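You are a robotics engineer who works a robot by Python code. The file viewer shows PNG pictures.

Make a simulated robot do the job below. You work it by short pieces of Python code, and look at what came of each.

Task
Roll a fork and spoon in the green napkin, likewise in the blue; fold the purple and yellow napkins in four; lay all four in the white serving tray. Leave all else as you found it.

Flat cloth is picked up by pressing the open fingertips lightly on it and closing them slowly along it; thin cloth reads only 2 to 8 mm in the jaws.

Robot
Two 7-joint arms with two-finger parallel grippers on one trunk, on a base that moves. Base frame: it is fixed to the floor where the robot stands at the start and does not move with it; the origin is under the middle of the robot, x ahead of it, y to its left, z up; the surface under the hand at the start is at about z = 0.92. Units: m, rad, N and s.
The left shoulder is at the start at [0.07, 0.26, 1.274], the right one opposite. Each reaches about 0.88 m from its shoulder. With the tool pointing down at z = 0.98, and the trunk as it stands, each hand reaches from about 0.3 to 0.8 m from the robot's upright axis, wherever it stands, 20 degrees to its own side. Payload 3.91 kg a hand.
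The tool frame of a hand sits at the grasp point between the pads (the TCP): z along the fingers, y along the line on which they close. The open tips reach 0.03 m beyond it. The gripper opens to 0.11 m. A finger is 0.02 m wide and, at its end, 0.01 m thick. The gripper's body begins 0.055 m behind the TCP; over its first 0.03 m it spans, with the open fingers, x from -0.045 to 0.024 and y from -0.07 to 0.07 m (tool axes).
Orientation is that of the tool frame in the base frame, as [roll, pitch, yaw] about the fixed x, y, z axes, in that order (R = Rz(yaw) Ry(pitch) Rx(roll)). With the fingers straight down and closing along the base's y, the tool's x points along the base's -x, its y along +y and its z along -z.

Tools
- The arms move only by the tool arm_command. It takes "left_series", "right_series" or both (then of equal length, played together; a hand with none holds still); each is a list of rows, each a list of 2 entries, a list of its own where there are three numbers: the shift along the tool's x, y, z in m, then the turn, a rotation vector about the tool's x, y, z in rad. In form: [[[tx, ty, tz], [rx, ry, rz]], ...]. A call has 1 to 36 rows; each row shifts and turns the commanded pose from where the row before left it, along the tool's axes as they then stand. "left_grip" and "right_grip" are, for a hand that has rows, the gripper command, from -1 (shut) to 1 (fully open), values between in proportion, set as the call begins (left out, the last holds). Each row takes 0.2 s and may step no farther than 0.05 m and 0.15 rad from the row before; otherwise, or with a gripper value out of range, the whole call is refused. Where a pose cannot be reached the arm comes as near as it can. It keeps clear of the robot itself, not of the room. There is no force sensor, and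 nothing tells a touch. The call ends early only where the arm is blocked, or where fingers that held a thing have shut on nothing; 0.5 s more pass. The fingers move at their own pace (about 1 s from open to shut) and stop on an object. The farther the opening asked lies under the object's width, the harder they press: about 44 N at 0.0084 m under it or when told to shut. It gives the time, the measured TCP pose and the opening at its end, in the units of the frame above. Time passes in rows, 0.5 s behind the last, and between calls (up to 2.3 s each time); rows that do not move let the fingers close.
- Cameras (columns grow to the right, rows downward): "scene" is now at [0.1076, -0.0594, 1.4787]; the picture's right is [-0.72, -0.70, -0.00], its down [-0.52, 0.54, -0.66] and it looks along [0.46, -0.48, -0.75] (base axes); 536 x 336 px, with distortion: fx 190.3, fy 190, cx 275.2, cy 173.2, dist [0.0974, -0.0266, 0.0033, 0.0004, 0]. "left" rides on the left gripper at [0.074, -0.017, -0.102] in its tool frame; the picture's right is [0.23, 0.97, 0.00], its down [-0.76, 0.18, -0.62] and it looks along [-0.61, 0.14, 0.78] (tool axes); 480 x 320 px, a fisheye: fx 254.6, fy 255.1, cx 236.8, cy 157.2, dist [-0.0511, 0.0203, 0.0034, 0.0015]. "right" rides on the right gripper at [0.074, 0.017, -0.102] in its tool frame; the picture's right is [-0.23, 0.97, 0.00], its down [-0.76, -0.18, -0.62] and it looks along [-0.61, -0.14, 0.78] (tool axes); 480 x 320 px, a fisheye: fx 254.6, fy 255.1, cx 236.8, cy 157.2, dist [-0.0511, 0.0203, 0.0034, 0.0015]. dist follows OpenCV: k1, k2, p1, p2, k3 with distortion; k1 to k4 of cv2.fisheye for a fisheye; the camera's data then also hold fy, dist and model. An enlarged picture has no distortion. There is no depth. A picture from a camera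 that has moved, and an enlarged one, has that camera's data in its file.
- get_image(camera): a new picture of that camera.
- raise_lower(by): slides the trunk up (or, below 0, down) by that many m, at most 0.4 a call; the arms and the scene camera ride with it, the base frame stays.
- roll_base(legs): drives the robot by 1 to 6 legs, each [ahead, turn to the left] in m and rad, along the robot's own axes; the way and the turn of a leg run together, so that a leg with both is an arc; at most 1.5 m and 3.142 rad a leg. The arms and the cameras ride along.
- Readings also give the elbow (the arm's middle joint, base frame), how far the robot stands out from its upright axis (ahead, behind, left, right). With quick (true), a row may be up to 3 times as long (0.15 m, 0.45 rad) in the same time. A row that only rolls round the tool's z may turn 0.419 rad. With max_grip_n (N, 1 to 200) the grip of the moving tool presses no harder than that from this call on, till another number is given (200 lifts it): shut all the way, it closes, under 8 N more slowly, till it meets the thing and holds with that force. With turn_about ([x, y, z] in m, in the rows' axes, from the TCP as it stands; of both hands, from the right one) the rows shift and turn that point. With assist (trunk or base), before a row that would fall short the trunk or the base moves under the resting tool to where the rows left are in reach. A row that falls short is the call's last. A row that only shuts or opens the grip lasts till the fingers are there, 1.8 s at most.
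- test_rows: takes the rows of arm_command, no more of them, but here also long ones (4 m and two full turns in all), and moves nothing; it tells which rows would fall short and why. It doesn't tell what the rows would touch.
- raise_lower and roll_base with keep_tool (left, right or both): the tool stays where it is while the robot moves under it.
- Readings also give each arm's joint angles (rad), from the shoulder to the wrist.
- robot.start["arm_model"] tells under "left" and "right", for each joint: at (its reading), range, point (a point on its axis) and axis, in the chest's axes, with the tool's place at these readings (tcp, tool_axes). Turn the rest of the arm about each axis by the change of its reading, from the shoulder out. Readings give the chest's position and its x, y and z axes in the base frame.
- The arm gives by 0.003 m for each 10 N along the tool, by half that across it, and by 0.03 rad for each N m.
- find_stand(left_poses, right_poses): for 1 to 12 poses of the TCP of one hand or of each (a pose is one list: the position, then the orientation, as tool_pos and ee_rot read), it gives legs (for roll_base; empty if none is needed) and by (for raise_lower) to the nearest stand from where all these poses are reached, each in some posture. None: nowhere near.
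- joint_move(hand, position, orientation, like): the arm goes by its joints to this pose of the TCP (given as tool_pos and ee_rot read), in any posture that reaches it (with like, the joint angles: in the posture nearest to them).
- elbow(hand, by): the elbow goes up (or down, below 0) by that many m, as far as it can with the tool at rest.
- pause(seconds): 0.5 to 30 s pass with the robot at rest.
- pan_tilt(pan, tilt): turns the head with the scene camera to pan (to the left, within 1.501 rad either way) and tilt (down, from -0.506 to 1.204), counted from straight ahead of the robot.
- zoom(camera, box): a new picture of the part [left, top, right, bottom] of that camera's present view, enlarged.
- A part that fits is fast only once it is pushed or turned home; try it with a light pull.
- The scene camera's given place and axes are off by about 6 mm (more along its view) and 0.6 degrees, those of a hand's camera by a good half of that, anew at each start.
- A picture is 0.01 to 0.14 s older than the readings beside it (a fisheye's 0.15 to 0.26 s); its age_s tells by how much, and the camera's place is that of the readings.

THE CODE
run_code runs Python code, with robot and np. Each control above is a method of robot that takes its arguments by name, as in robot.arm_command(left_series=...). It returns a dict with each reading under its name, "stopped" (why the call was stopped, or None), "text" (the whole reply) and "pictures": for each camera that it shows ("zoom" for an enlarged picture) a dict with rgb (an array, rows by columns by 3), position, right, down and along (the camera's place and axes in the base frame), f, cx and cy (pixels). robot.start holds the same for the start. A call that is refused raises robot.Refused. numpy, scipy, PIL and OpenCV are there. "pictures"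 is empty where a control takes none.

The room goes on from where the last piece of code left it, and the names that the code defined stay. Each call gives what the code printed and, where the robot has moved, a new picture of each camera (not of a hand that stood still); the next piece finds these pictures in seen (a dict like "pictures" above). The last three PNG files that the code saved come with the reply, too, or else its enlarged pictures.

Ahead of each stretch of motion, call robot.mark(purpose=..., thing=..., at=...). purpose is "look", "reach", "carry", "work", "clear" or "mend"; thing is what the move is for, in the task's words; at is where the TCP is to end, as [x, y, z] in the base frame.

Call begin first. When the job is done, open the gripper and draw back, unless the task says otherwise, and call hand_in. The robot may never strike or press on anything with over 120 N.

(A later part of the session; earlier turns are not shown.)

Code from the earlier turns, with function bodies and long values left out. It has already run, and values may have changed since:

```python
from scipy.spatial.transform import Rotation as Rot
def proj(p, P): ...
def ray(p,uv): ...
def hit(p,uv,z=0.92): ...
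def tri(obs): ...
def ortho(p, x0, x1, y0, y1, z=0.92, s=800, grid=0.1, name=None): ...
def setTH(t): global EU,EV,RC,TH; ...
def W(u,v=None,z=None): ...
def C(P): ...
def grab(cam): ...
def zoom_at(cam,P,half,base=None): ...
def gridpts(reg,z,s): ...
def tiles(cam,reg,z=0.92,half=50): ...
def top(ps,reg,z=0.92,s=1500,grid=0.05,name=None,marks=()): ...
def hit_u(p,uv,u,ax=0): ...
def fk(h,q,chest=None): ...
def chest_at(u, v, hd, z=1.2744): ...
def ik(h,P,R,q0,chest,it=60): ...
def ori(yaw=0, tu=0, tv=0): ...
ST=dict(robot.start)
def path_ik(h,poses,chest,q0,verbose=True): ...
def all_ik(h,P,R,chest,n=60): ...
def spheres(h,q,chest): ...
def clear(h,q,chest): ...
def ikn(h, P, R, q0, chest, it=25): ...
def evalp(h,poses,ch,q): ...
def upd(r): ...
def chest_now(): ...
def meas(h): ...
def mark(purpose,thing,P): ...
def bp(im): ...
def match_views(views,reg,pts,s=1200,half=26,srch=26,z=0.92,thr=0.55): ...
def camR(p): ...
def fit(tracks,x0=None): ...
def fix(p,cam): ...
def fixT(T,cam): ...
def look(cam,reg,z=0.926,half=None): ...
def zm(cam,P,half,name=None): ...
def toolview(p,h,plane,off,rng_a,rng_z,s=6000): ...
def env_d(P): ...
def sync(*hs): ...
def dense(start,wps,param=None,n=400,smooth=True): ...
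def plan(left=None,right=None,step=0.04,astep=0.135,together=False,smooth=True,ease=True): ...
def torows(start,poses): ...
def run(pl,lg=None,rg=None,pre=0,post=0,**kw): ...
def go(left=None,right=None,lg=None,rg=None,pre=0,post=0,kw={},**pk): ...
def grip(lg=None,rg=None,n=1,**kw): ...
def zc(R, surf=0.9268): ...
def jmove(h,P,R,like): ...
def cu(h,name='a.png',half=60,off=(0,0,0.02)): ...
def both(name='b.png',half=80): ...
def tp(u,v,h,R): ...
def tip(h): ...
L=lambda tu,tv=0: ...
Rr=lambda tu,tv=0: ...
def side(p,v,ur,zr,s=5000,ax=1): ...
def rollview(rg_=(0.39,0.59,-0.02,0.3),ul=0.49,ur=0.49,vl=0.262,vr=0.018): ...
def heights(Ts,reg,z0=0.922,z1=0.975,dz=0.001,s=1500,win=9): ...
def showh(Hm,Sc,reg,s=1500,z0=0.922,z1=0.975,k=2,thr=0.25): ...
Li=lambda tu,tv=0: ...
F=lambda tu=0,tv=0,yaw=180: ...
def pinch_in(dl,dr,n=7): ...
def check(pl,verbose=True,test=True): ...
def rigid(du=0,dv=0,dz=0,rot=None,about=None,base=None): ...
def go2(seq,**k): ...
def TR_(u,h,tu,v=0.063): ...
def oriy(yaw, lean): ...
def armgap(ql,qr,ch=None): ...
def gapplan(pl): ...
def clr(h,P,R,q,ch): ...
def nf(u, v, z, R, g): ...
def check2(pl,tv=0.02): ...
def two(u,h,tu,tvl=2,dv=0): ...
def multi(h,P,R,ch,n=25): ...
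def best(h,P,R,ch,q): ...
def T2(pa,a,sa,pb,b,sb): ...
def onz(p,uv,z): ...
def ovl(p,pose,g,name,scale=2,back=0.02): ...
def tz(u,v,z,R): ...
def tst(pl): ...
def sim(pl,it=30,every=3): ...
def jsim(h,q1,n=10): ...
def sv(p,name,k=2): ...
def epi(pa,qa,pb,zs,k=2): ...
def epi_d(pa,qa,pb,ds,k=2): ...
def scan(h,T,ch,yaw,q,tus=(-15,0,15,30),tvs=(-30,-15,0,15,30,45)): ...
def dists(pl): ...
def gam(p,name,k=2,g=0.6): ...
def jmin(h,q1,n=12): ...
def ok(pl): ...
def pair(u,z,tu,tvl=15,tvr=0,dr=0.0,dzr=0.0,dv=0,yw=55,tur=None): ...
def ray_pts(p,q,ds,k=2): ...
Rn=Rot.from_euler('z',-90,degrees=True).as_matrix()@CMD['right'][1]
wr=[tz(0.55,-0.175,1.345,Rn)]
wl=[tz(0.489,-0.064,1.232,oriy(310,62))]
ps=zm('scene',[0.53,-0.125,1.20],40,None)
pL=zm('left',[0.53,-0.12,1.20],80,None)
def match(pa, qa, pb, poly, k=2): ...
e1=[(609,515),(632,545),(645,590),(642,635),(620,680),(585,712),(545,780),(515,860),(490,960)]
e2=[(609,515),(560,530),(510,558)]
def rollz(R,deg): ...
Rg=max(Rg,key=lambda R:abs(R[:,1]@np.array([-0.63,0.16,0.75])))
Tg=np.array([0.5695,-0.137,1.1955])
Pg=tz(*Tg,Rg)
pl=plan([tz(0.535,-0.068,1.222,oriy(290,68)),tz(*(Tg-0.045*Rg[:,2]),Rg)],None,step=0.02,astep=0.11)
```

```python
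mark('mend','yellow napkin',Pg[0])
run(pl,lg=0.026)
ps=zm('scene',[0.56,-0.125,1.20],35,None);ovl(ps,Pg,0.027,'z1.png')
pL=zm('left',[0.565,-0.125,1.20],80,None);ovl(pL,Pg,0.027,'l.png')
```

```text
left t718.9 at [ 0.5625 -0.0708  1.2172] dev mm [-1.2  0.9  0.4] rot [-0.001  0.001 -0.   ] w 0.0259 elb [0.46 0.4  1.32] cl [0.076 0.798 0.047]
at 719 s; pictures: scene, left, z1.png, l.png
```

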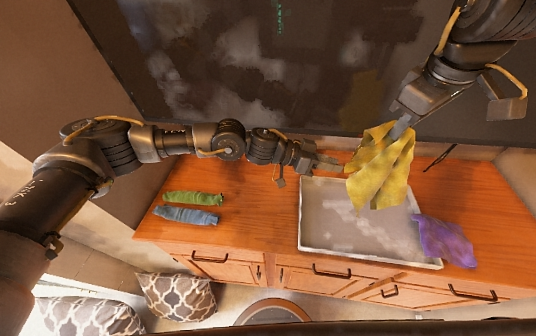

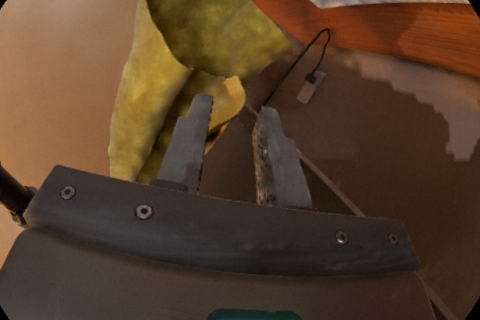

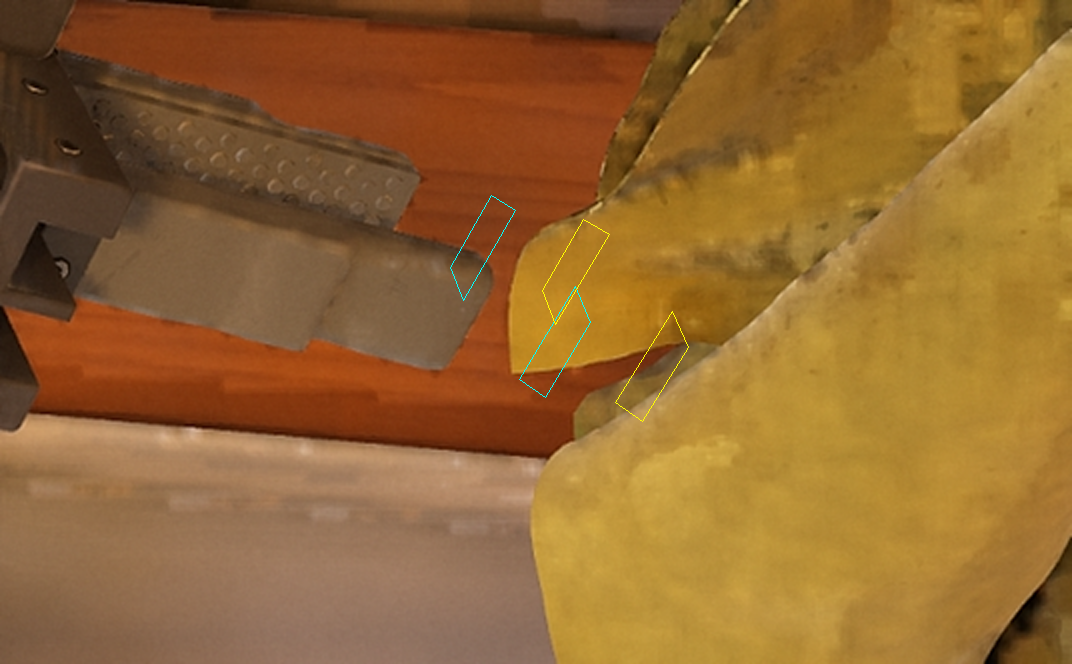

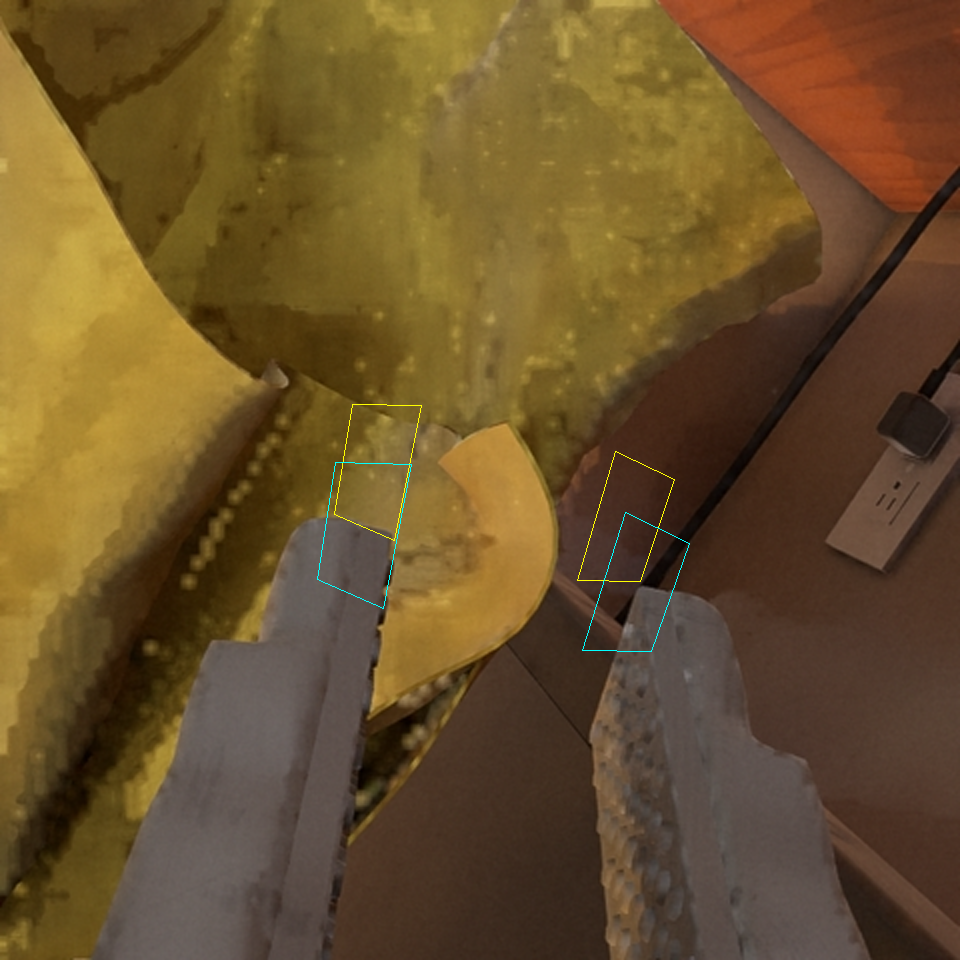

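```python
A=T2(ps,(512,374),0.5,pL,(510,425),0.5)
print('corner in tool',np.round(Pg[1].T@(A-Pg[0]),4))
Tg2=Tg+Rg@np.array([0.004,-0.001,0.001]);Pg=tz(*Tg2,Rg)
print('corner in tool',np.round(Pg[1].T@(A-Pg[0]),4))
go([Pg],None,step=0.015)
pL=zm('left',Tg2,70,None);gam(pL,'l0.png',1,0.7)
grip(lg=0.0,n=1,max_grip_n=20)
ps=zm('scene',[0.56,-0.125,1.20],35,None);sv(ps,'z1.png',2)
pL=zm('left',Tg2,70,None);gam(pL,'l.png',2,0.7)
```

```text
[ 0.5607 -0.1205  1.1872] [array([0.1, 0.7]), array([0.4, 1. ])]
corner in tool [ 0.015  -0.0024  0.0102]
corner in tool [ 0.011  -0.0014  0.0092]
left t721.7 at [ 0.5645 -0.1137  1.199 ] dev mm [-0.7  0.7 -0.4] rot [-0.002 -0.    -0.   ] w 0.0259 elb [0.46 0.36 1.31] cl [0.117 0.756 0.045]
left t723.3 at [ 0.5646 -0.114   1.1991] dev mm [-0.6  0.3 -0.3] rot [-0.001  0.001  0.001] w 0.0018 elb [0.46 0.36 1.31] cl [0.118 0.755 0.045]
at 723 s; pictures: scene, left, l0.png, z1.png, l.png
```

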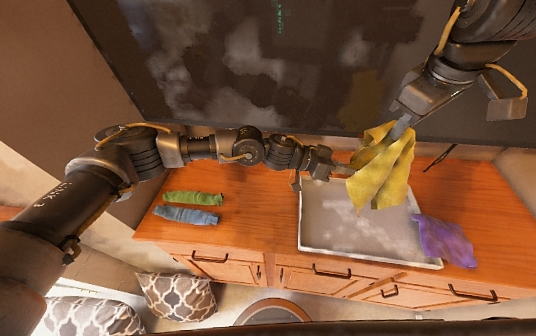

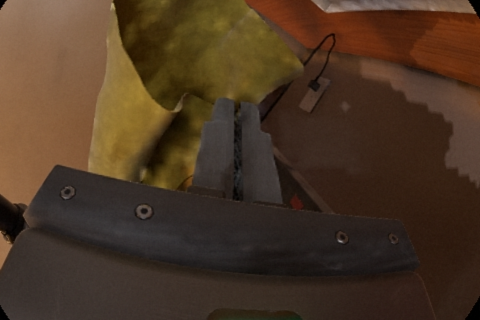

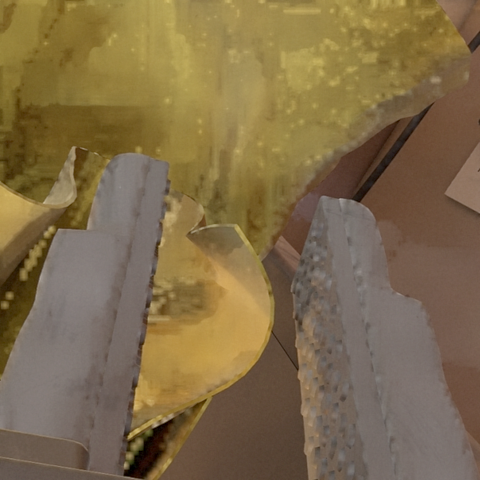

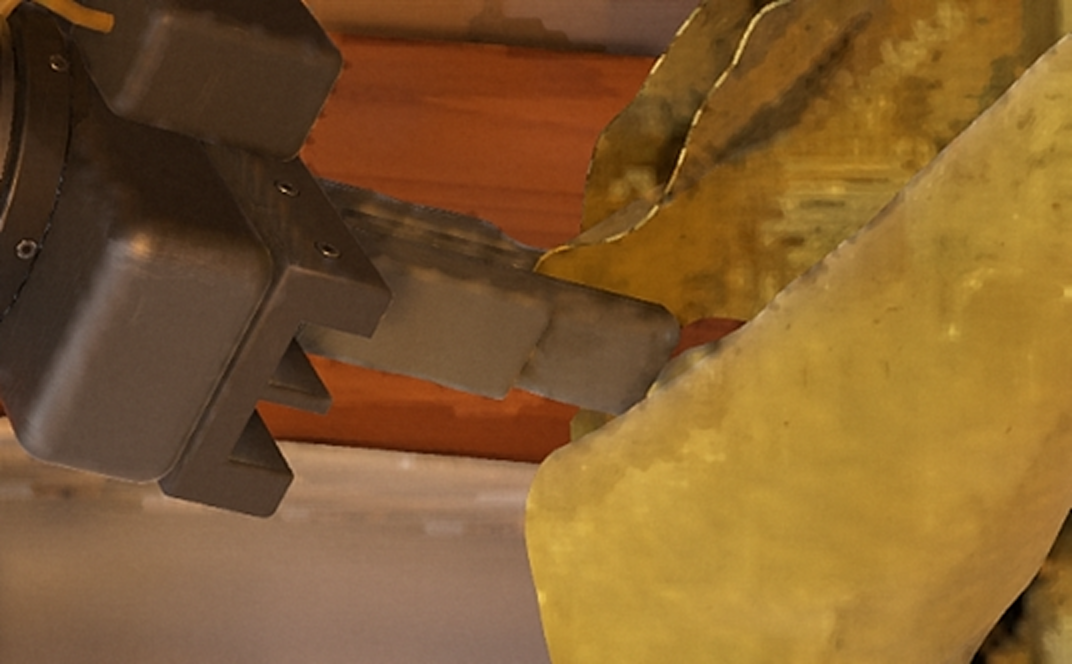

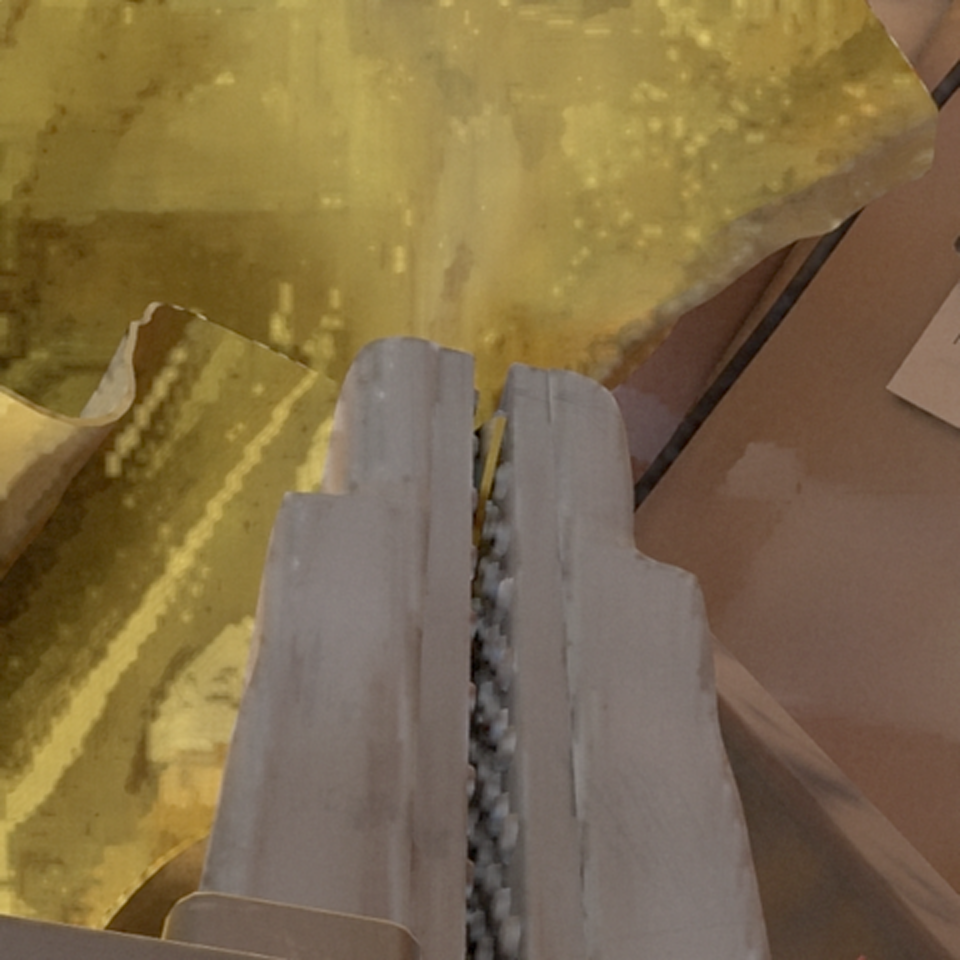

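```python
ch=chest_now();q=np.array(ST['right_joint angles'])
for T in [(0.49,0.12,1.10),(0.49,0.05,1.10)]:
    for yaw in (30,50,70,90,110):
        P,R=tz(*T,oriy(yaw,62))
        qq,e,m,pts=ikn('right',P,R,q,ch,it=70)
        print(T,yaw,'e%.3f m%.2f'%(e,m),np.round(qq,2),'elb',np.round(pts[3],2),np.round(clear('right',qq,ch)[:3],3))
wl=[tz(0.545,-0.07,1.24,oriy(273,55)),tz(0.52,0.02,1.33,oriy(270,28))]
wr=[tz(0.54,-0.17,1.30,ori(55,10,18)),tz(0.52,-0.115,1.26,ori(70,8,42))]
pl=plan(wl,wr,step=0.02,astep=0.11,together=True)
tst(pl);sim(pl,every=3);gapplan(pl);dists(pl)
```

```text
(0.49, 0.12, 1.1) 30 e0.000 m0.23 [ 1.21  0.14 -2.    2.25 -0.25 -1.78  2.07] elb [ 0.53 -0.19  1.27] [0.407 0.597 0.065]
(0.49, 0.12, 1.1) 50 e0.109 m0.01 [ 1.6  -0.16 -2.32  2.3  -1.15 -1.52  2.99] elb [ 0.54 -0.09  1.41] [0.441 0.628 0.06 ]
(0.49, 0.12, 1.1) 70 e0.000 m0.28 [ 0.9   0.59 -1.55  2.24 -0.18 -0.75  1.12] elb [ 0.47 -0.36  1.21] [0.454 0.426 0.127]
(0.49, 0.12, 1.1) 90 e0.000 m0.42 [ 1.11  0.62 -1.65  2.09 -0.31 -0.26  1.14] elb [ 0.5  -0.37  1.27] [0.456 0.42  0.097]
(0.49, 0.12, 1.1) 110 e0.000 m0.63 [ 1.24  0.56 -1.7   1.88 -0.42  0.2   1.02] elb [ 0.53 -0.35  1.3 ] [0.454 0.444 0.061]
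(0.49, 0.05, 1.1) 30 e0.000 m0.10 [ 1.1   0.34 -1.86  2.41 -0.63 -1.8   2.25] elb [ 0.52 -0.27  1.24] [0.477 0.52  0.08 ]
(0.49, 0.05, 1.1) 50 e0.102 m0.01 [ 1.42  0.13 -2.18  2.44 -1.46 -1.65  2.99] elb [ 0.56 -0.19  1.34] [0.511 0.601 0.043]
(0.49, 0.05, 1.1) 70 e0.000 m0.19 [ 0.89  0.8  -1.57  2.33 -0.12 -0.63  1.06] elb [ 0.44 -0.44  1.24] [0.524 0.354 0.155]
(0.49, 0.05, 1.1) 90 e0.000 m0.35 [ 1.1   0.81 -1.66  2.17 -0.29 -0.15  1.08] elb [ 0.47 -0.44  1.28] [0.526 0.354 0.125]
(0.49, 0.05, 1.1) 110 e0.000 m0.56 [ 1.23  0.73 -1.71  1.96 -0.44  0.28  0.96] elb [ 0.5  -0.41  1.31] [0.524 0.382 0.066]
12 every row is in reach
l 0 0.000 0.53 [ 1.3   0.13 -1.6   1.64 -0.33  0.03  1.58] elb [0.46 0.36 1.31] wr [0.55 0.07 1.27] [0.11 0.76 0.05]
l 3 0.000 0.59 [ 1.5   0.19 -1.58  1.78 -0.54  0.04  1.53] elb [0.47 0.39 1.39] wr [0.54 0.1  1.34] [0.09 0.8  0.06]
l 6 0.000 0.62 [ 1.74  0.22 -1.63  1.85 -0.69  0.14  1.65] elb [0.46 0.4  1.48] wr [0.53 0.11 1.41] [0.08 0.84 0.07]
l 9 0.000 0.61 [ 2.    0.21 -1.7   1.86 -0.77  0.34  1.75] elb [0.44 0.39 1.57] wr [0.52 0.12 1.48] [0.09 0.88 0.08]
l 11 0.000 0.59 [ 2.12  0.19 -1.75  1.84 -0.8   0.46  1.77] elb [0.42 0.38 1.61] wr [0.52 0.12 1.52] [0.1  0.89 0.08]
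r 0 0.000 0.24 [ 2.54  0.66 -2.11  2.28 -1.19  0.42  2.53] elb [ 0.41 -0.4   1.67] wr [ 0.5  -0.18  1.55] [0.66 0.39 0.08]
r 3 0.000 0.17 [ 2.4   0.89 -2.01  2.35 -1.13  0.32  2.32] elb [ 0.41 -0.47  1.6 ] wr [ 0.5  -0.22  1.51] [0.68 0.32 0.08]
r 6 0.000 0.12 [ 2.23  1.07 -1.9   2.39 -1.04  0.25  2.12] elb [ 0.4  -0.51  1.53] wr [ 0.5  -0.25  1.47] [0.7  0.28 0.09]
r 9 0.000 0.09 [ 2.02  1.16 -1.79  2.42 -0.9   0.17  1.96] elb [ 0.4  -0.53  1.49] wr [ 0.49 -0.26  1.44] [0.69 0.26 0.09]
r 11 0.000 0.09 [ 1.9   1.18 -1.73  2.42 -0.82  0.13  1.87] elb [ 0.4  -0.53  1.47] wr [ 0.49 -0.26  1.42] [0.68 0.26 0.1 ]
arm gap min 0.117 at row 2, end 0.152
[0.15  0.136 0.125 0.118 0.117 0.119 0.123 0.127 0.133 0.14  0.148 0.152]
at 723 s; pictures: scene
```

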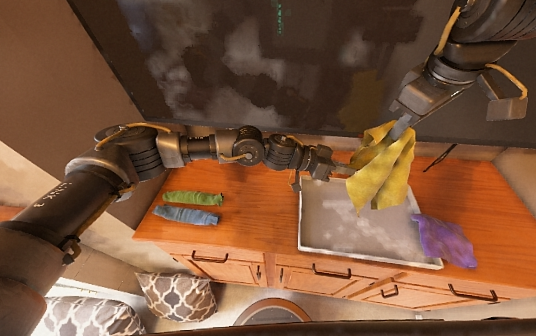

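```python
wl=[tz(0.545,-0.04,1.24,oriy(273,55)),tz(0.52,0.09,1.33,oriy(270,22))]
wr=[tz(0.545,-0.14,1.30,ori(58,10,16)),tz(0.525,-0.04,1.26,ori(80,8,40))]
pl=plan(wl,wr,step=0.025,astep=0.11,together=True)
tst(pl);sim(pl,every=4);gapplan(pl);dists(pl);check2(pl)
mark('mend','yellow napkin',pl['left'][-1][0])
run(pl)
grip(rg=0.035,n=1)
wl=[tz(0.505,0.125,1.415,L(0,0))]
wr=[tz(0.505,-0.045,1.20,oriy(84,52)),tz(0.49,-0.02,1.145,oriy(87,62))]
pl=plan(wl,wr,step=0.025,astep=0.11)
tst(pl);sim(pl,every=4);gapplan(pl)
```

```text
12 every row is in reach
l 0 0.000 0.54 [ 1.3   0.13 -1.6   1.64 -0.33  0.04  1.58] elb [0.46 0.37 1.31] wr [0.55 0.07 1.27] [0.11 0.77 0.05]
l 4 0.000 0.66 [ 1.56  0.28 -1.59  1.86 -0.59  0.07  1.51] elb [0.46 0.42 1.41] wr [0.54 0.13 1.36] [0.05 0.84 0.06]
l 8 0.000 0.59 [ 1.95  0.31 -1.72  1.92 -0.78  0.32  1.68] elb [0.43 0.43 1.55] wr [0.53 0.16 1.47] [0.05 0.92 0.08]
l 11 0.000 0.60 [ 2.19  0.29 -1.82  1.9  -0.86  0.54  1.68] elb [0.4  0.42 1.62] wr [0.52 0.17 1.53] [0.06 0.95 0.08]
r 0 0.000 0.24 [ 2.54  0.65 -2.11  2.27 -1.19  0.42  2.53] elb [ 0.41 -0.4   1.67] wr [ 0.51 -0.17  1.55] [0.66 0.39 0.08]
r 4 0.000 0.18 [ 2.34  0.83 -1.98  2.33 -1.07  0.29  2.27] elb [ 0.43 -0.45  1.6 ] wr [ 0.51 -0.2   1.5 ] [0.66 0.34 0.08]
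r 8 0.000 0.12 [ 2.1   0.91 -1.85  2.39 -0.91  0.09  2.05] elb [ 0.45 -0.47  1.54] wr [ 0.5  -0.2   1.45] [0.64 0.32 0.08]
r 11 0.000 0.11 [ 1.92  0.9  -1.77  2.4  -0.78 -0.02  1.89] elb [ 0.47 -0.46  1.5 ] wr [ 0.5  -0.18  1.42] [0.61 0.33 0.09]
arm gap min 0.116 at row 3, end 0.145
[0.151 0.137 0.127 0.12  0.117 0.117 0.119 0.123 0.129 0.136 0.143 0.148]
left 12 rows; err 0.000 margin 0.52 clear L/R/TV/back [0.045 0.765 0.046 0.288] [7 0 0 0] q [ 2.14  0.29 -1.74  1.89 -0.95  0.52  1.66] elb [0.41 0.42 1.61]
right 12 rows; err 0.000 margin 0.11 clear L/R/TV/back [0.605 0.325 0.077 0.319] [11  8  4  4] q [ 1.99  0.89 -1.87  2.4  -0.72 -0.02  1.88] elb [ 0.47 -0.46  1.51]
left t726.2 at [0.519  0.1005 1.3518] dev mm [-1.   1.5 -0.5] rot [-0.009  0.003  0.   ] w 0.0018 elb [0.4  0.42 1.61] cl [0.055 0.953 0.085]
right t726.2 at [ 0.5214 -0.057   1.2768] dev mm [-0.5 -1.7 -1.4] rot [ 0.008  0.003 -0.003] w 0.0112 elb [ 0.46 -0.46  1.53] cl [0.607 0.333 0.092]
right t727.0 at [ 0.5217 -0.0571  1.2768] dev mm [-0.3 -1.7 -1.4] rot [ 0.008  0.003 -0.005] w 0.0352 elb [ 0.46 -0.46  1.53] cl [0.607 0.333 0.091]
7 every row is in reach
l 0 0.000 0.57 [ 2.21  0.27 -1.82  1.89 -0.89  0.56  1.68] elb [0.39 0.41 1.63] wr [0.52 0.17 1.54] [0.07 0.95 0.09]
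l 4 0.000 0.48 [ 2.47  0.13 -1.95  1.77 -0.99  0.82  1.61] elb [0.35 0.35 1.7 ] wr [0.51 0.14 1.61] [0.14 0.95 0.1 ]
l 6 0.000 0.41 [ 2.55  0.06 -2.    1.72 -1.04  0.91  1.54] elb [0.33 0.32 1.72] wr [0.5  0.13 1.63] [0.18 0.94 0.1 ]
r 0 0.000 0.10 [ 1.93  0.93 -1.84  2.41 -0.7  -0.04  1.83] elb [ 0.47 -0.47  1.5 ] wr [ 0.5  -0.18  1.41] [0.61 0.32 0.09]
r 4 0.000 0.14 [ 1.32  1.08 -1.64  2.37 -0.45 -0.1   1.3 ] elb [ 0.43 -0.51  1.36] wr [ 0.48 -0.22  1.29] [0.61 0.28 0.11]
r 6 0.000 0.20 [ 1.12  1.05 -1.57  2.31 -0.35 -0.09  1.13] elb [ 0.43 -0.5   1.32] wr [ 0.48 -0.21  1.25] [0.6  0.29 0.12]
arm gap min 0.156 at row 0, end 0.290
at 727 s; pictures: scene, right, left
```

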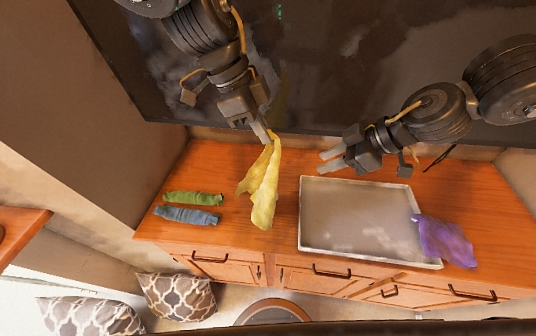

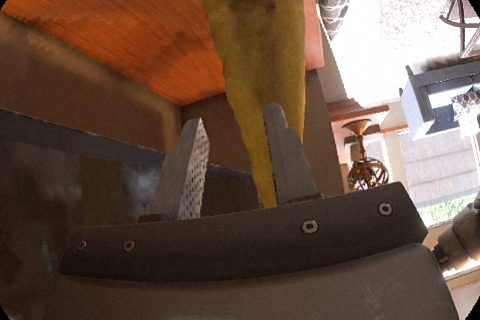

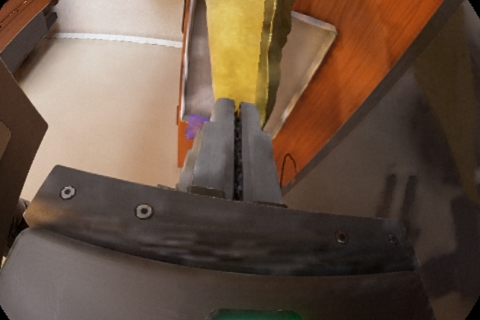

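```python
mark('mend','yellow napkin',pl['right'][-1][0])
run(pl,rg=0.024)
upd(robot.pause(seconds=5))
ps=zm('scene',[0.505,0.125,1.15],55,None);sv(ps,'z1.png',2)
pR=zm('right',[0.505,0.125,1.10],110,None);gam(pR,'r.png',2,0.7)
```

```text
left t729.1 at [0.5042 0.127  1.4386] dev mm [-0.8  2.  -0.4] rot [-0.003  0.002  0.004] w 0.0018 elb [0.34 0.33 1.71] cl [0.158 0.938 0.1  ]
right t729.1 at [ 0.4884 -0.0419  1.1548] dev mm [-0.5 -0.8 -1.5] rot [ 0.007 -0.001 -0.004] w 0.0239 elb [ 0.45 -0.49  1.37] cl [0.596 0.3   0.121]
at 734 s; pictures: scene, right, left, z1.png, r.png
```

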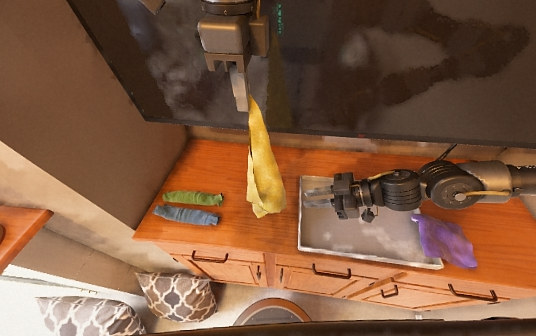

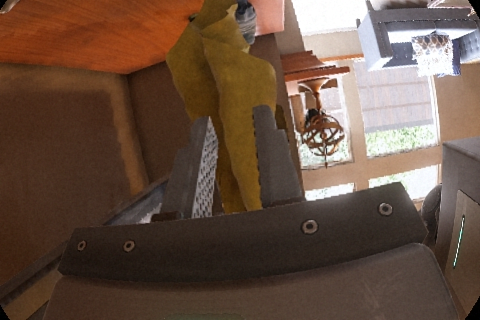

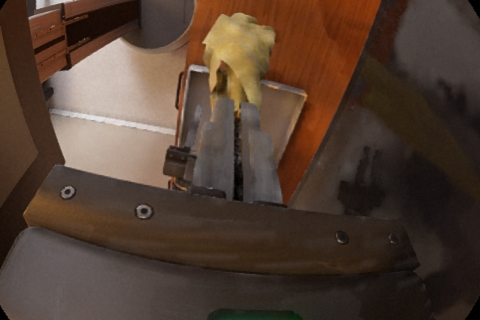

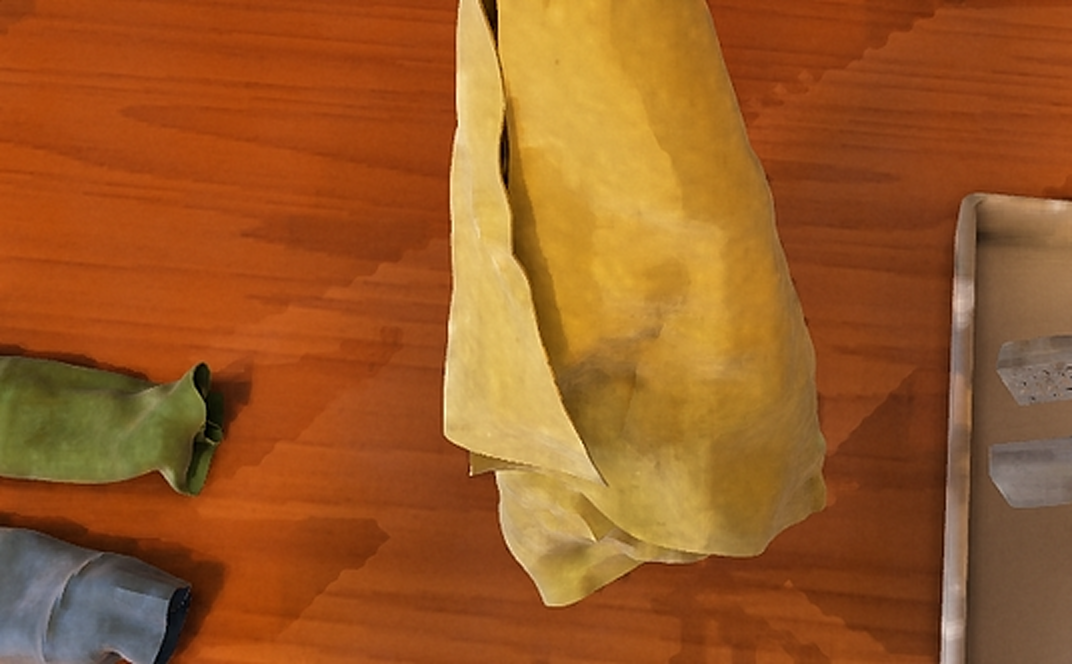

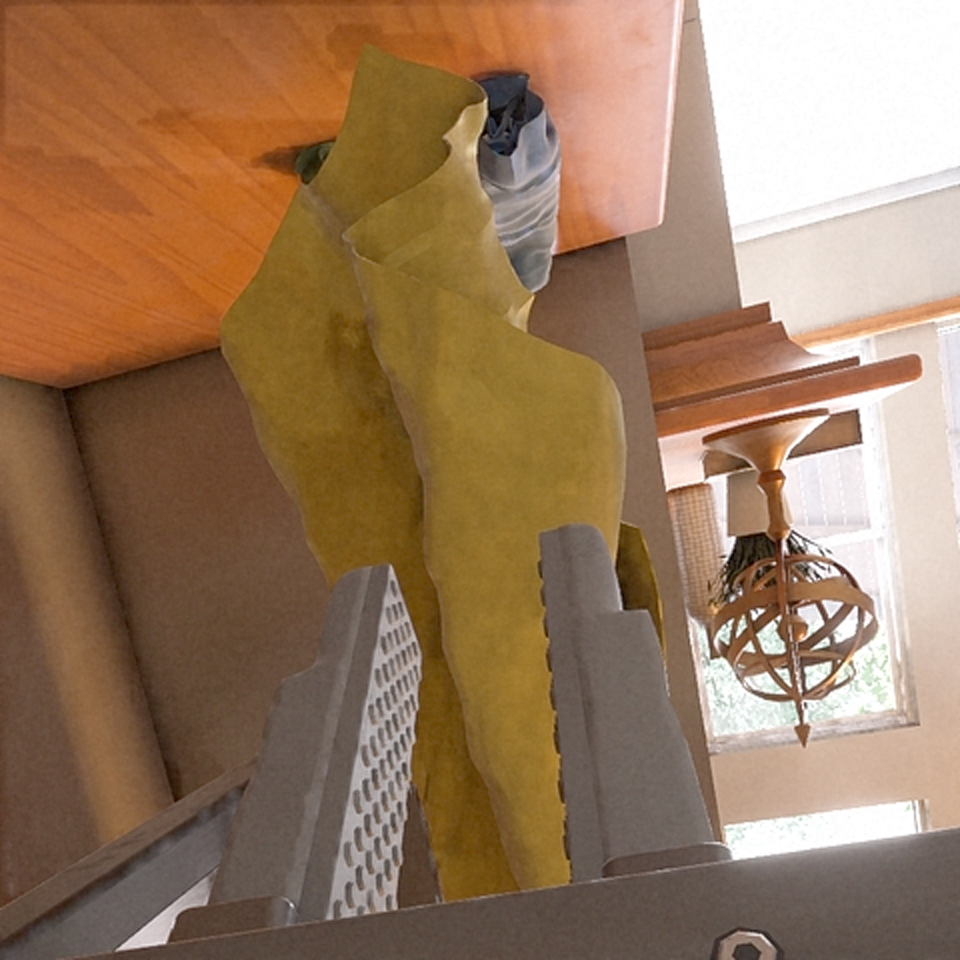

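```python
pt=zm('scene',[0.505,0.115,1.33],55,None);sv(pt,'z2.png',2)
pL=zm('left',[0.505,0.125,1.15],75,None);gam(pL,'l.png',2,0.8)
ps=zm('scene',[0.485,0.135,1.10],32,None);sv(ps,'z1.png',2)
```

```text
at 734 s; pictures: z2.png, l.png, z1.png
```

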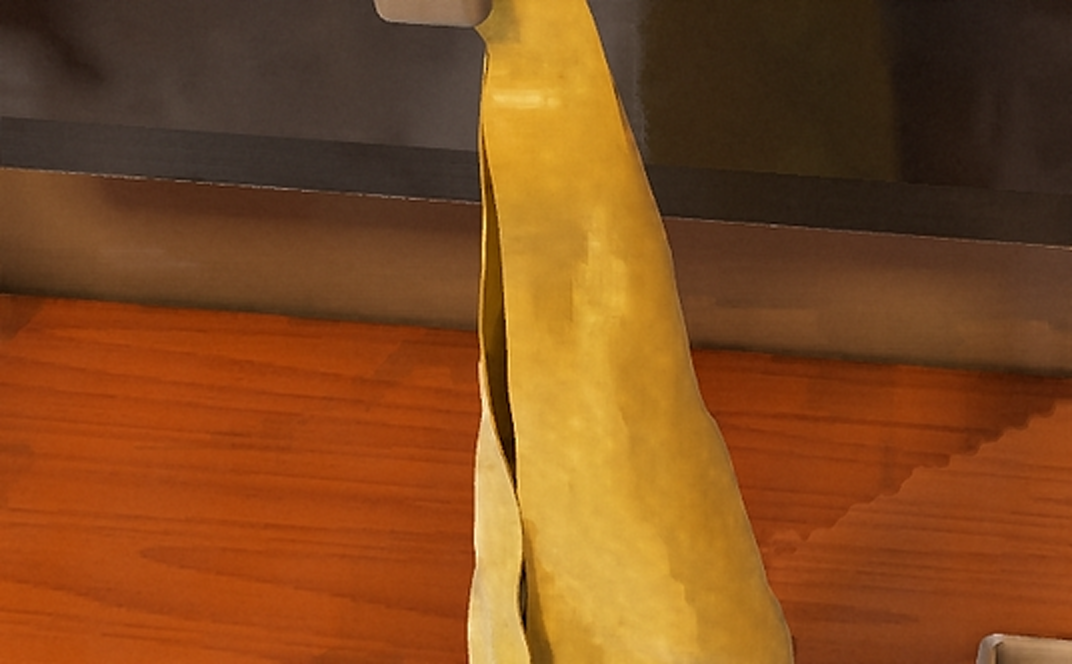

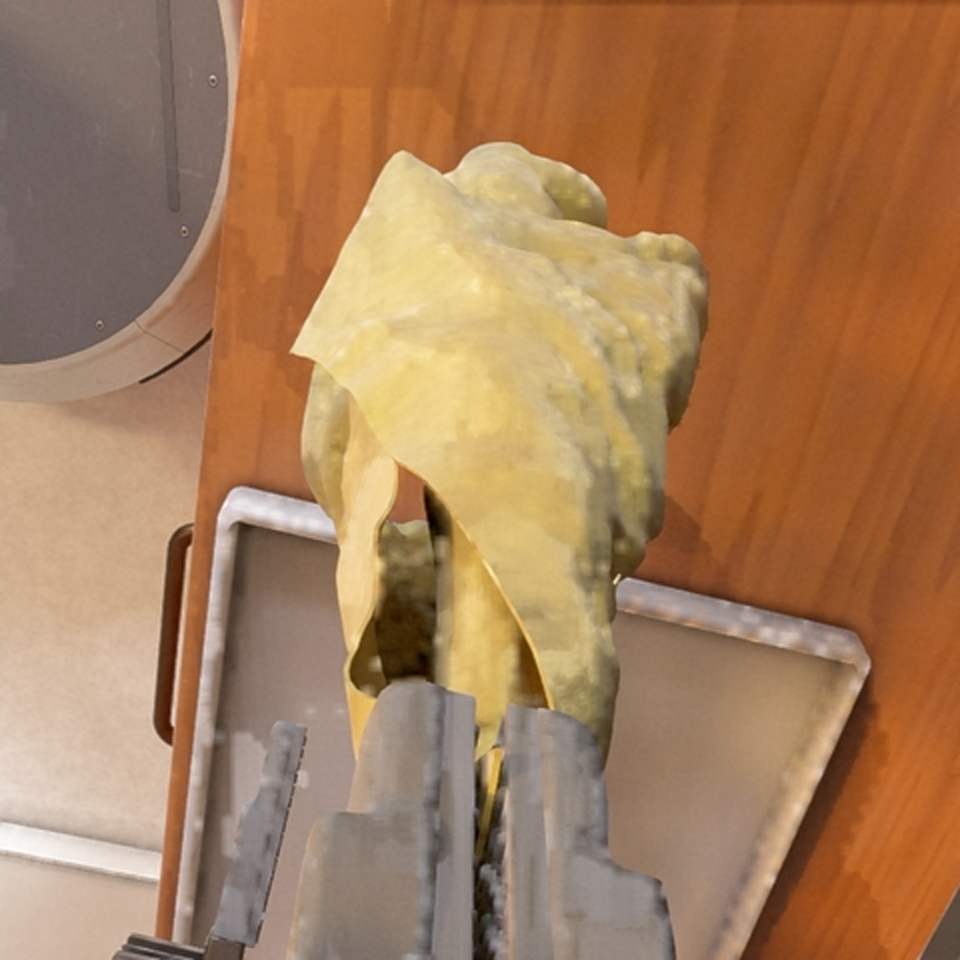

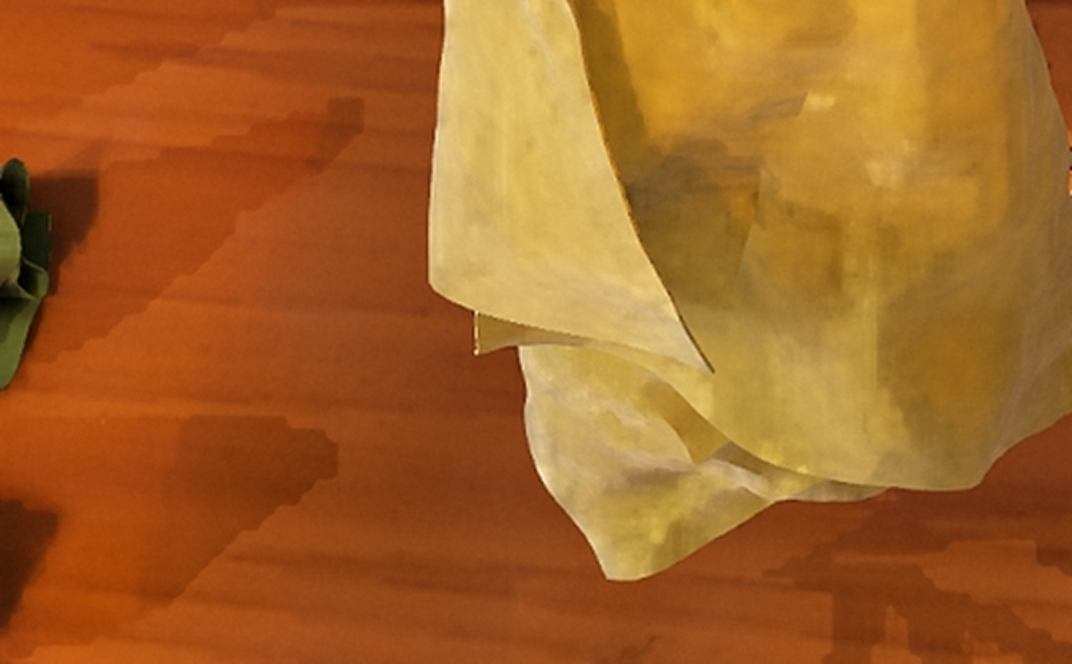

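```python
X=T2(ps,(714,373),0.5,pL,(290,352),0.5)
X2=T2(ps,(714,373),0.5,pR,(622,522),0.5)
Xb=T2(ps,(430,285),0.5,pL,(402,152),0.5)
eL=[(290,352),(315,362),(350,392),(385,445),(430,487),(490,570),(530,640),(550,705)]
for q in [(690,335),(645,250),(605,140),(575,20)]: match(ps,q,pL,eL)
bL=[(290,352),(320,295),(360,215),(402,152)]
for q in [(660,355),(570,333),(480,312)]: match(ps,q,pL,bL)
# lower hem of the tube's front face
hR=[(350,255),(440,290),(530,335),(595,360),(618,390),(625,450),(620,520)]
for q in [(980,483),(880,487),(780,467),(720,432),(660,375),(600,346),(476,354)]: match(ps,q,pR,hR)
print(tip('left'))
```

```text
[0.4581 0.0964 1.1408] [array([-4.,  2.]), array([1. , 2.8])]
[0.4633 0.096  1.1346] [array([ 0.3, -2.7]), array([ 1.2, -1. ])]
[0.4781 0.1492 1.1257] [array([-1.2,  0.5]), array([0.3, 1. ])]
(690, 335) -> [0.4613 0.0992 1.1486] err 0.3 [302. 357.]
(645, 250) -> [0.4624 0.1055 1.1727] err 0.2 [300. 356.]
(605, 140) -> [0.4671 0.1111 1.1966] err 0.1 [312. 361.]
(575, 20) -> [0.473  0.1151 1.2199] err 0.3 [330. 375.]
(660, 355) -> [0.4596 0.1042 1.1438] err 0.3 [301. 332.]
(570, 333) -> [0.4656 0.1209 1.1371] err 0.4 [335. 266.]
(480, 312) -> [0.4723 0.1385 1.129 ] err 0.4 [373. 195.]
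(980, 483) -> [0.4598 0.05   1.1096] err 0.1 [620. 410.]
(880, 487) -> [0.4654 0.0681 1.0929] err 0.2 [588. 358.]
(780, 467) -> [0.4705 0.087  1.0863] err 0.3 [569. 350.]
(720, 432) -> [0.4603 0.0953 1.1174] err 0.5 [625. 459.]
(660, 375) -> [0.4635 0.1056 1.1295] err 0.4 [621. 504.]
(600, 346) -> [0.5117 0.1299 1.0486] err 0.4 [432. 287.]
(476, 354) -> [0.5076 0.1544 1.0475] err 0.4 [458. 299.]
[0.50407328 0.12661457 1.41450014]
at 734 s; pictures: none, as the robot has not moved
```

```python
Rg=oriy(92,65)
Xe=np.array([0.482,0.112,1.138])
pl=plan([tz(0.505,0.16,1.415,ori(300,0,0))],[tz(*(Xe+[-0.006,0,0.006]-0.065*Rg[:,2]),Rg)],step=0.012,astep=0.07)
tst(pl);sim(pl,every=8);check2(pl)
mark('mend','yellow napkin',pl['right'][-1][0])
run(pl,rg=0.018)
upd(robot.pause(seconds=5))
ps=zm('scene',Xe,32,None);sv(ps,'z1.png',2)
pR=zm('right',Xe,70,None);gam(pR,'r.png',2,0.7)
pL=zm('left',Xe,55,None);gam(pL,'l.png',2,0.8)
```

```text
9 every row is in reach
l 0 0.000 0.42 [ 2.55  0.07 -2.    1.72 -1.04  0.91  1.57] elb [0.33 0.32 1.72] wr [0.5  0.13 1.63] [0.17 0.94 0.1 ]
l 8 0.000 0.40 [ 2.56  0.13 -2.03  1.77 -1.06  0.9   2.01] elb [0.32 0.35 1.72] wr [0.5  0.16 1.63] [0.15 0.97 0.1 ]
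r 0 0.000 0.20 [ 1.31  1.02 -1.83  2.31 -0.22 -0.09  1.14] elb [ 0.44 -0.49  1.35] wr [ 0.48 -0.2   1.25] [0.59 0.3  0.12]
r 8 0.000 0.22 [ 1.12  0.84 -1.48  2.29 -0.43 -0.14  1.22] elb [ 0.47 -0.44  1.3 ] wr [ 0.48 -0.14  1.26] [0.52 0.35 0.12]
left 9 rows; err 0.000 margin 0.32 clear L/R/TV/back [0.149 0.938 0.098 0.34 ] [8 0 3 3] q [ 2.55  0.14 -2.01  1.77 -1.09  0.89  2.  ] elb [0.32 0.35 1.72]
right 9 rows; err 0.000 margin 0.20 clear L/R/TV/back [0.524 0.302 0.11  0.352] [8 0 8 8] q [ 1.34  0.84 -1.79  2.29 -0.21 -0.14  1.22] elb [ 0.49 -0.44  1.35]
left t736.5 at [0.5041 0.1612 1.4379] dev mm [-0.9  1.2 -1.1] rot [-0.005  0.001  0.   ] w 0.0018 elb [0.34 0.36 1.71] cl [0.132 0.967 0.1  ]
right t736.5 at [0.4781 0.0304 1.1808] dev mm [-0.7 -1.  -0.8] rot [ 0.005  0.002 -0.005] w 0.0178 elb [ 0.5  -0.43  1.37] cl [0.524 0.358 0.1  ]
at 742 s; pictures: scene, right, left, z1.png, r.png, l.png
```

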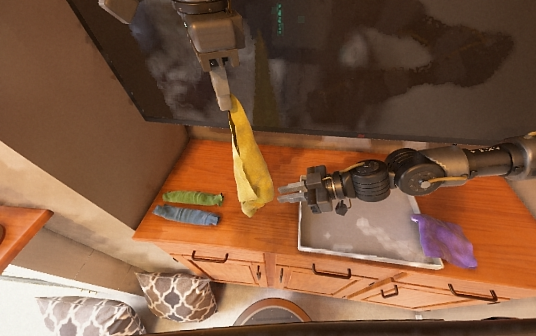

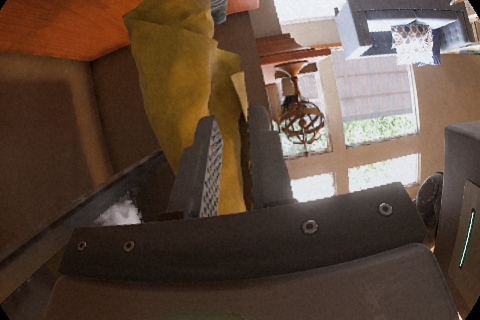

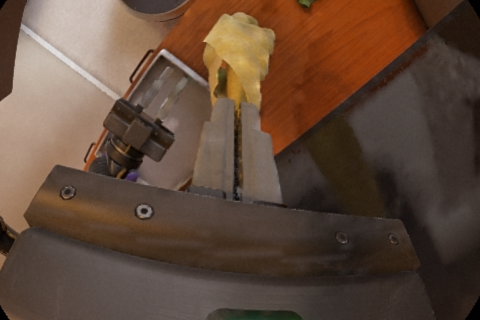

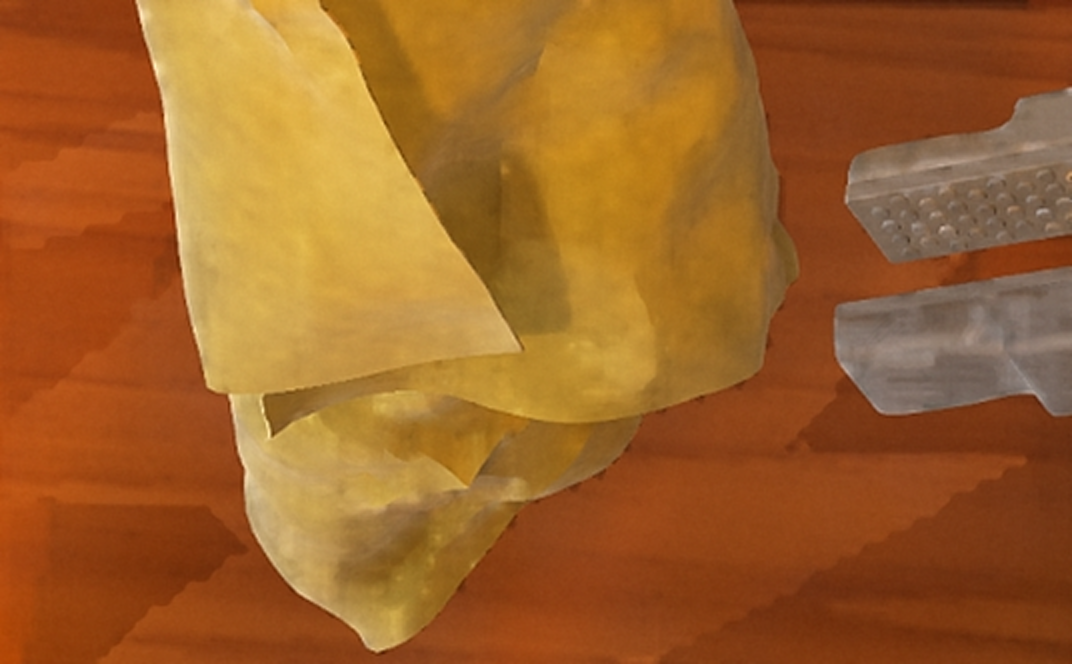

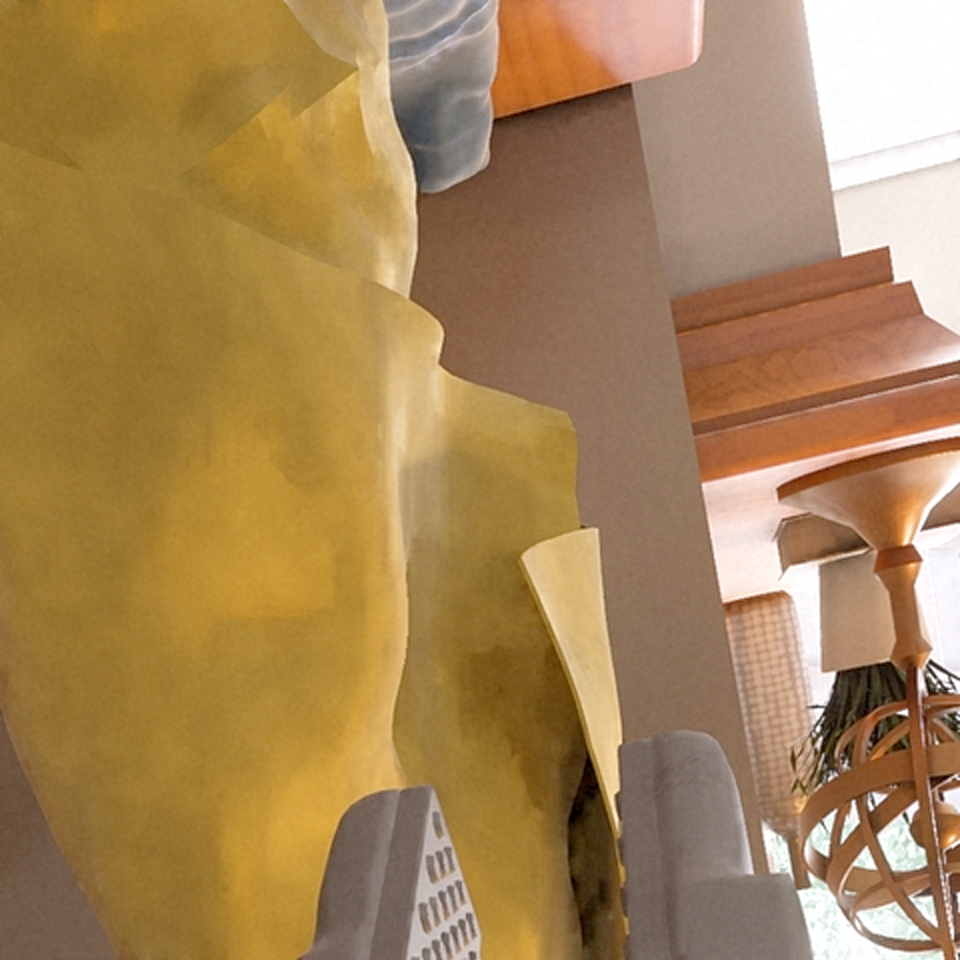

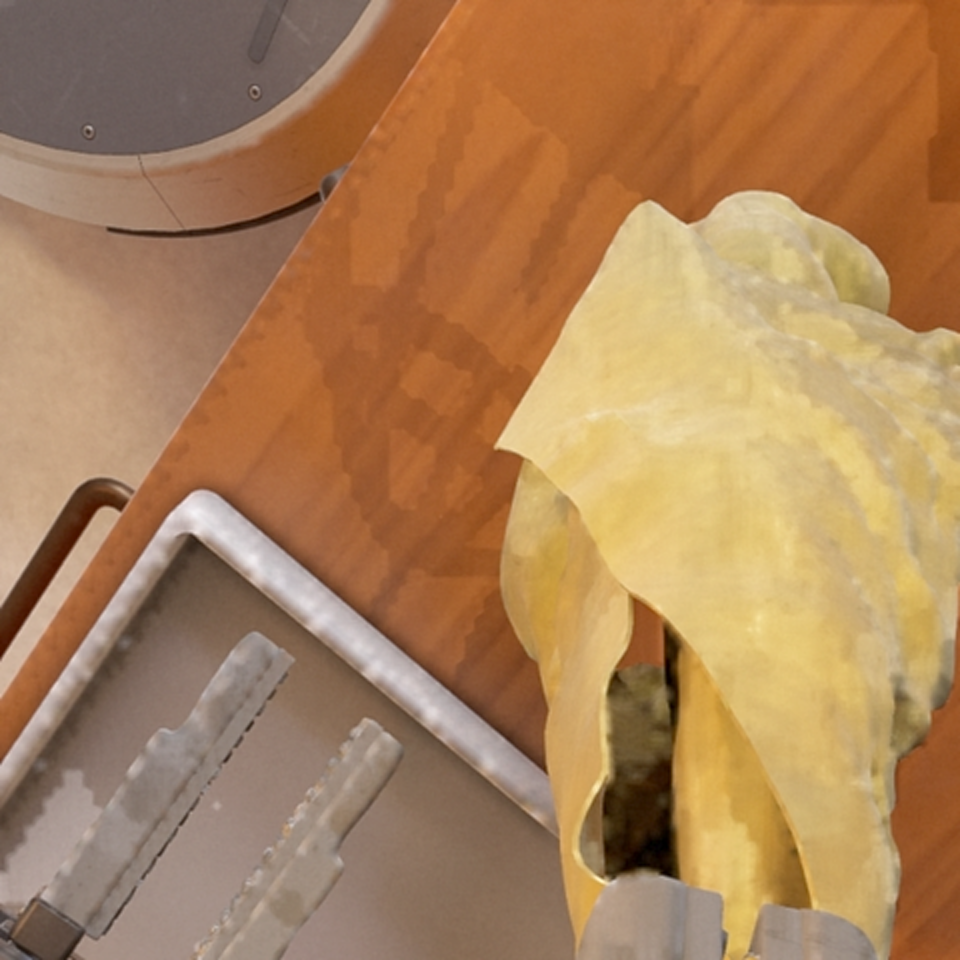

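```python
X=T2(ps,(523,350),0.5,pR,(521,555),0.5)
X2=T2(pL,(497,448),0.5,pR,(521,555),0.5)
eR=[(521,555),(545,615),(575,700),(600,790),(618,860),(628,950)]
for q in [(490,293),(425,195),(360,60)]: match(ps,q,pR,eR)
bR=[(521,555),(550,540),(597,529)]
for q in [(460,358),(380,372),(210,390)]: match(ps,q,pR,bR)
hR=[(200,190),(300,245),(410,300),(440,325),(440,365),(500,395),(570,412),(577,440),(580,520)]
for q in [(760,372),(660,408),(570,422),(480,403),(400,392),(270,437)]: match(ps,q,pR,hR)
Rg=oriy(98,65)
Tg=X+np.array([-0.0025,0.0,0.009])+0.014*np.array([np.cos(np.radians(98)),np.sin(np.radians(98)),-0.45]);Pg=tz(*Tg,Rg)
print(Tg,'corner in tool',np.round(Pg[1].T@(X-Pg[0]),4))
ovl(ps,Pg,0.016,'z1.png');ovl(pR,Pg,0.016,'r.png');ovl(pL,Pg,0.016,'l.png')
```

```text
[0.479  0.1147 1.1358] [array([-0.3,  2.4]), array([-2.2,  2.1])]
[0.4776 0.1134 1.1355] [array([1. , 1.1]), array([ 2. , -0.6])]
(490, 293) -> [0.4744 0.1175 1.163 ] err 0.8 [588. 743.]
(425, 195) -> [0.4744 0.1259 1.1907] err 0.9 [625. 917.]
(360, 60) -> [0.4879 0.1373 1.2066] err 88.0 [ 566. 1012.]
(460, 358) -> [0.478  0.1254 1.1343] err 1.5 [528. 553.]
(380, 372) -> [0.4751 0.1391 1.1318] err 0.3 [551. 540.]
(210, 390) -> [0.4698 0.1682 1.1289] err 0.8 [589. 532.]
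(760, 372) -> [0.504  0.0767 1.0948] err 17.2 [188. 203.]
(660, 408) -> [0.4916 0.0936 1.0997] err 0.9 [339. 265.]
(570, 422) -> [0.4687 0.1049 1.1328] err 0.2 [580. 513.]
(480, 403) -> [0.4851 0.1253 1.1064] err 0.3 [440. 365.]
(400, 392) -> [0.4963 0.144  1.0871] err 0.8 [361. 276.]
(270, 437) -> [0.4688 0.159  1.1161] err 0.4 [577. 446.]
[0.47457301 0.12851462 1.13851797] corner in tool [ 0.0085 -0.0025  0.0121]
at 742 s; pictures: z1.png, r.png, l.png
```

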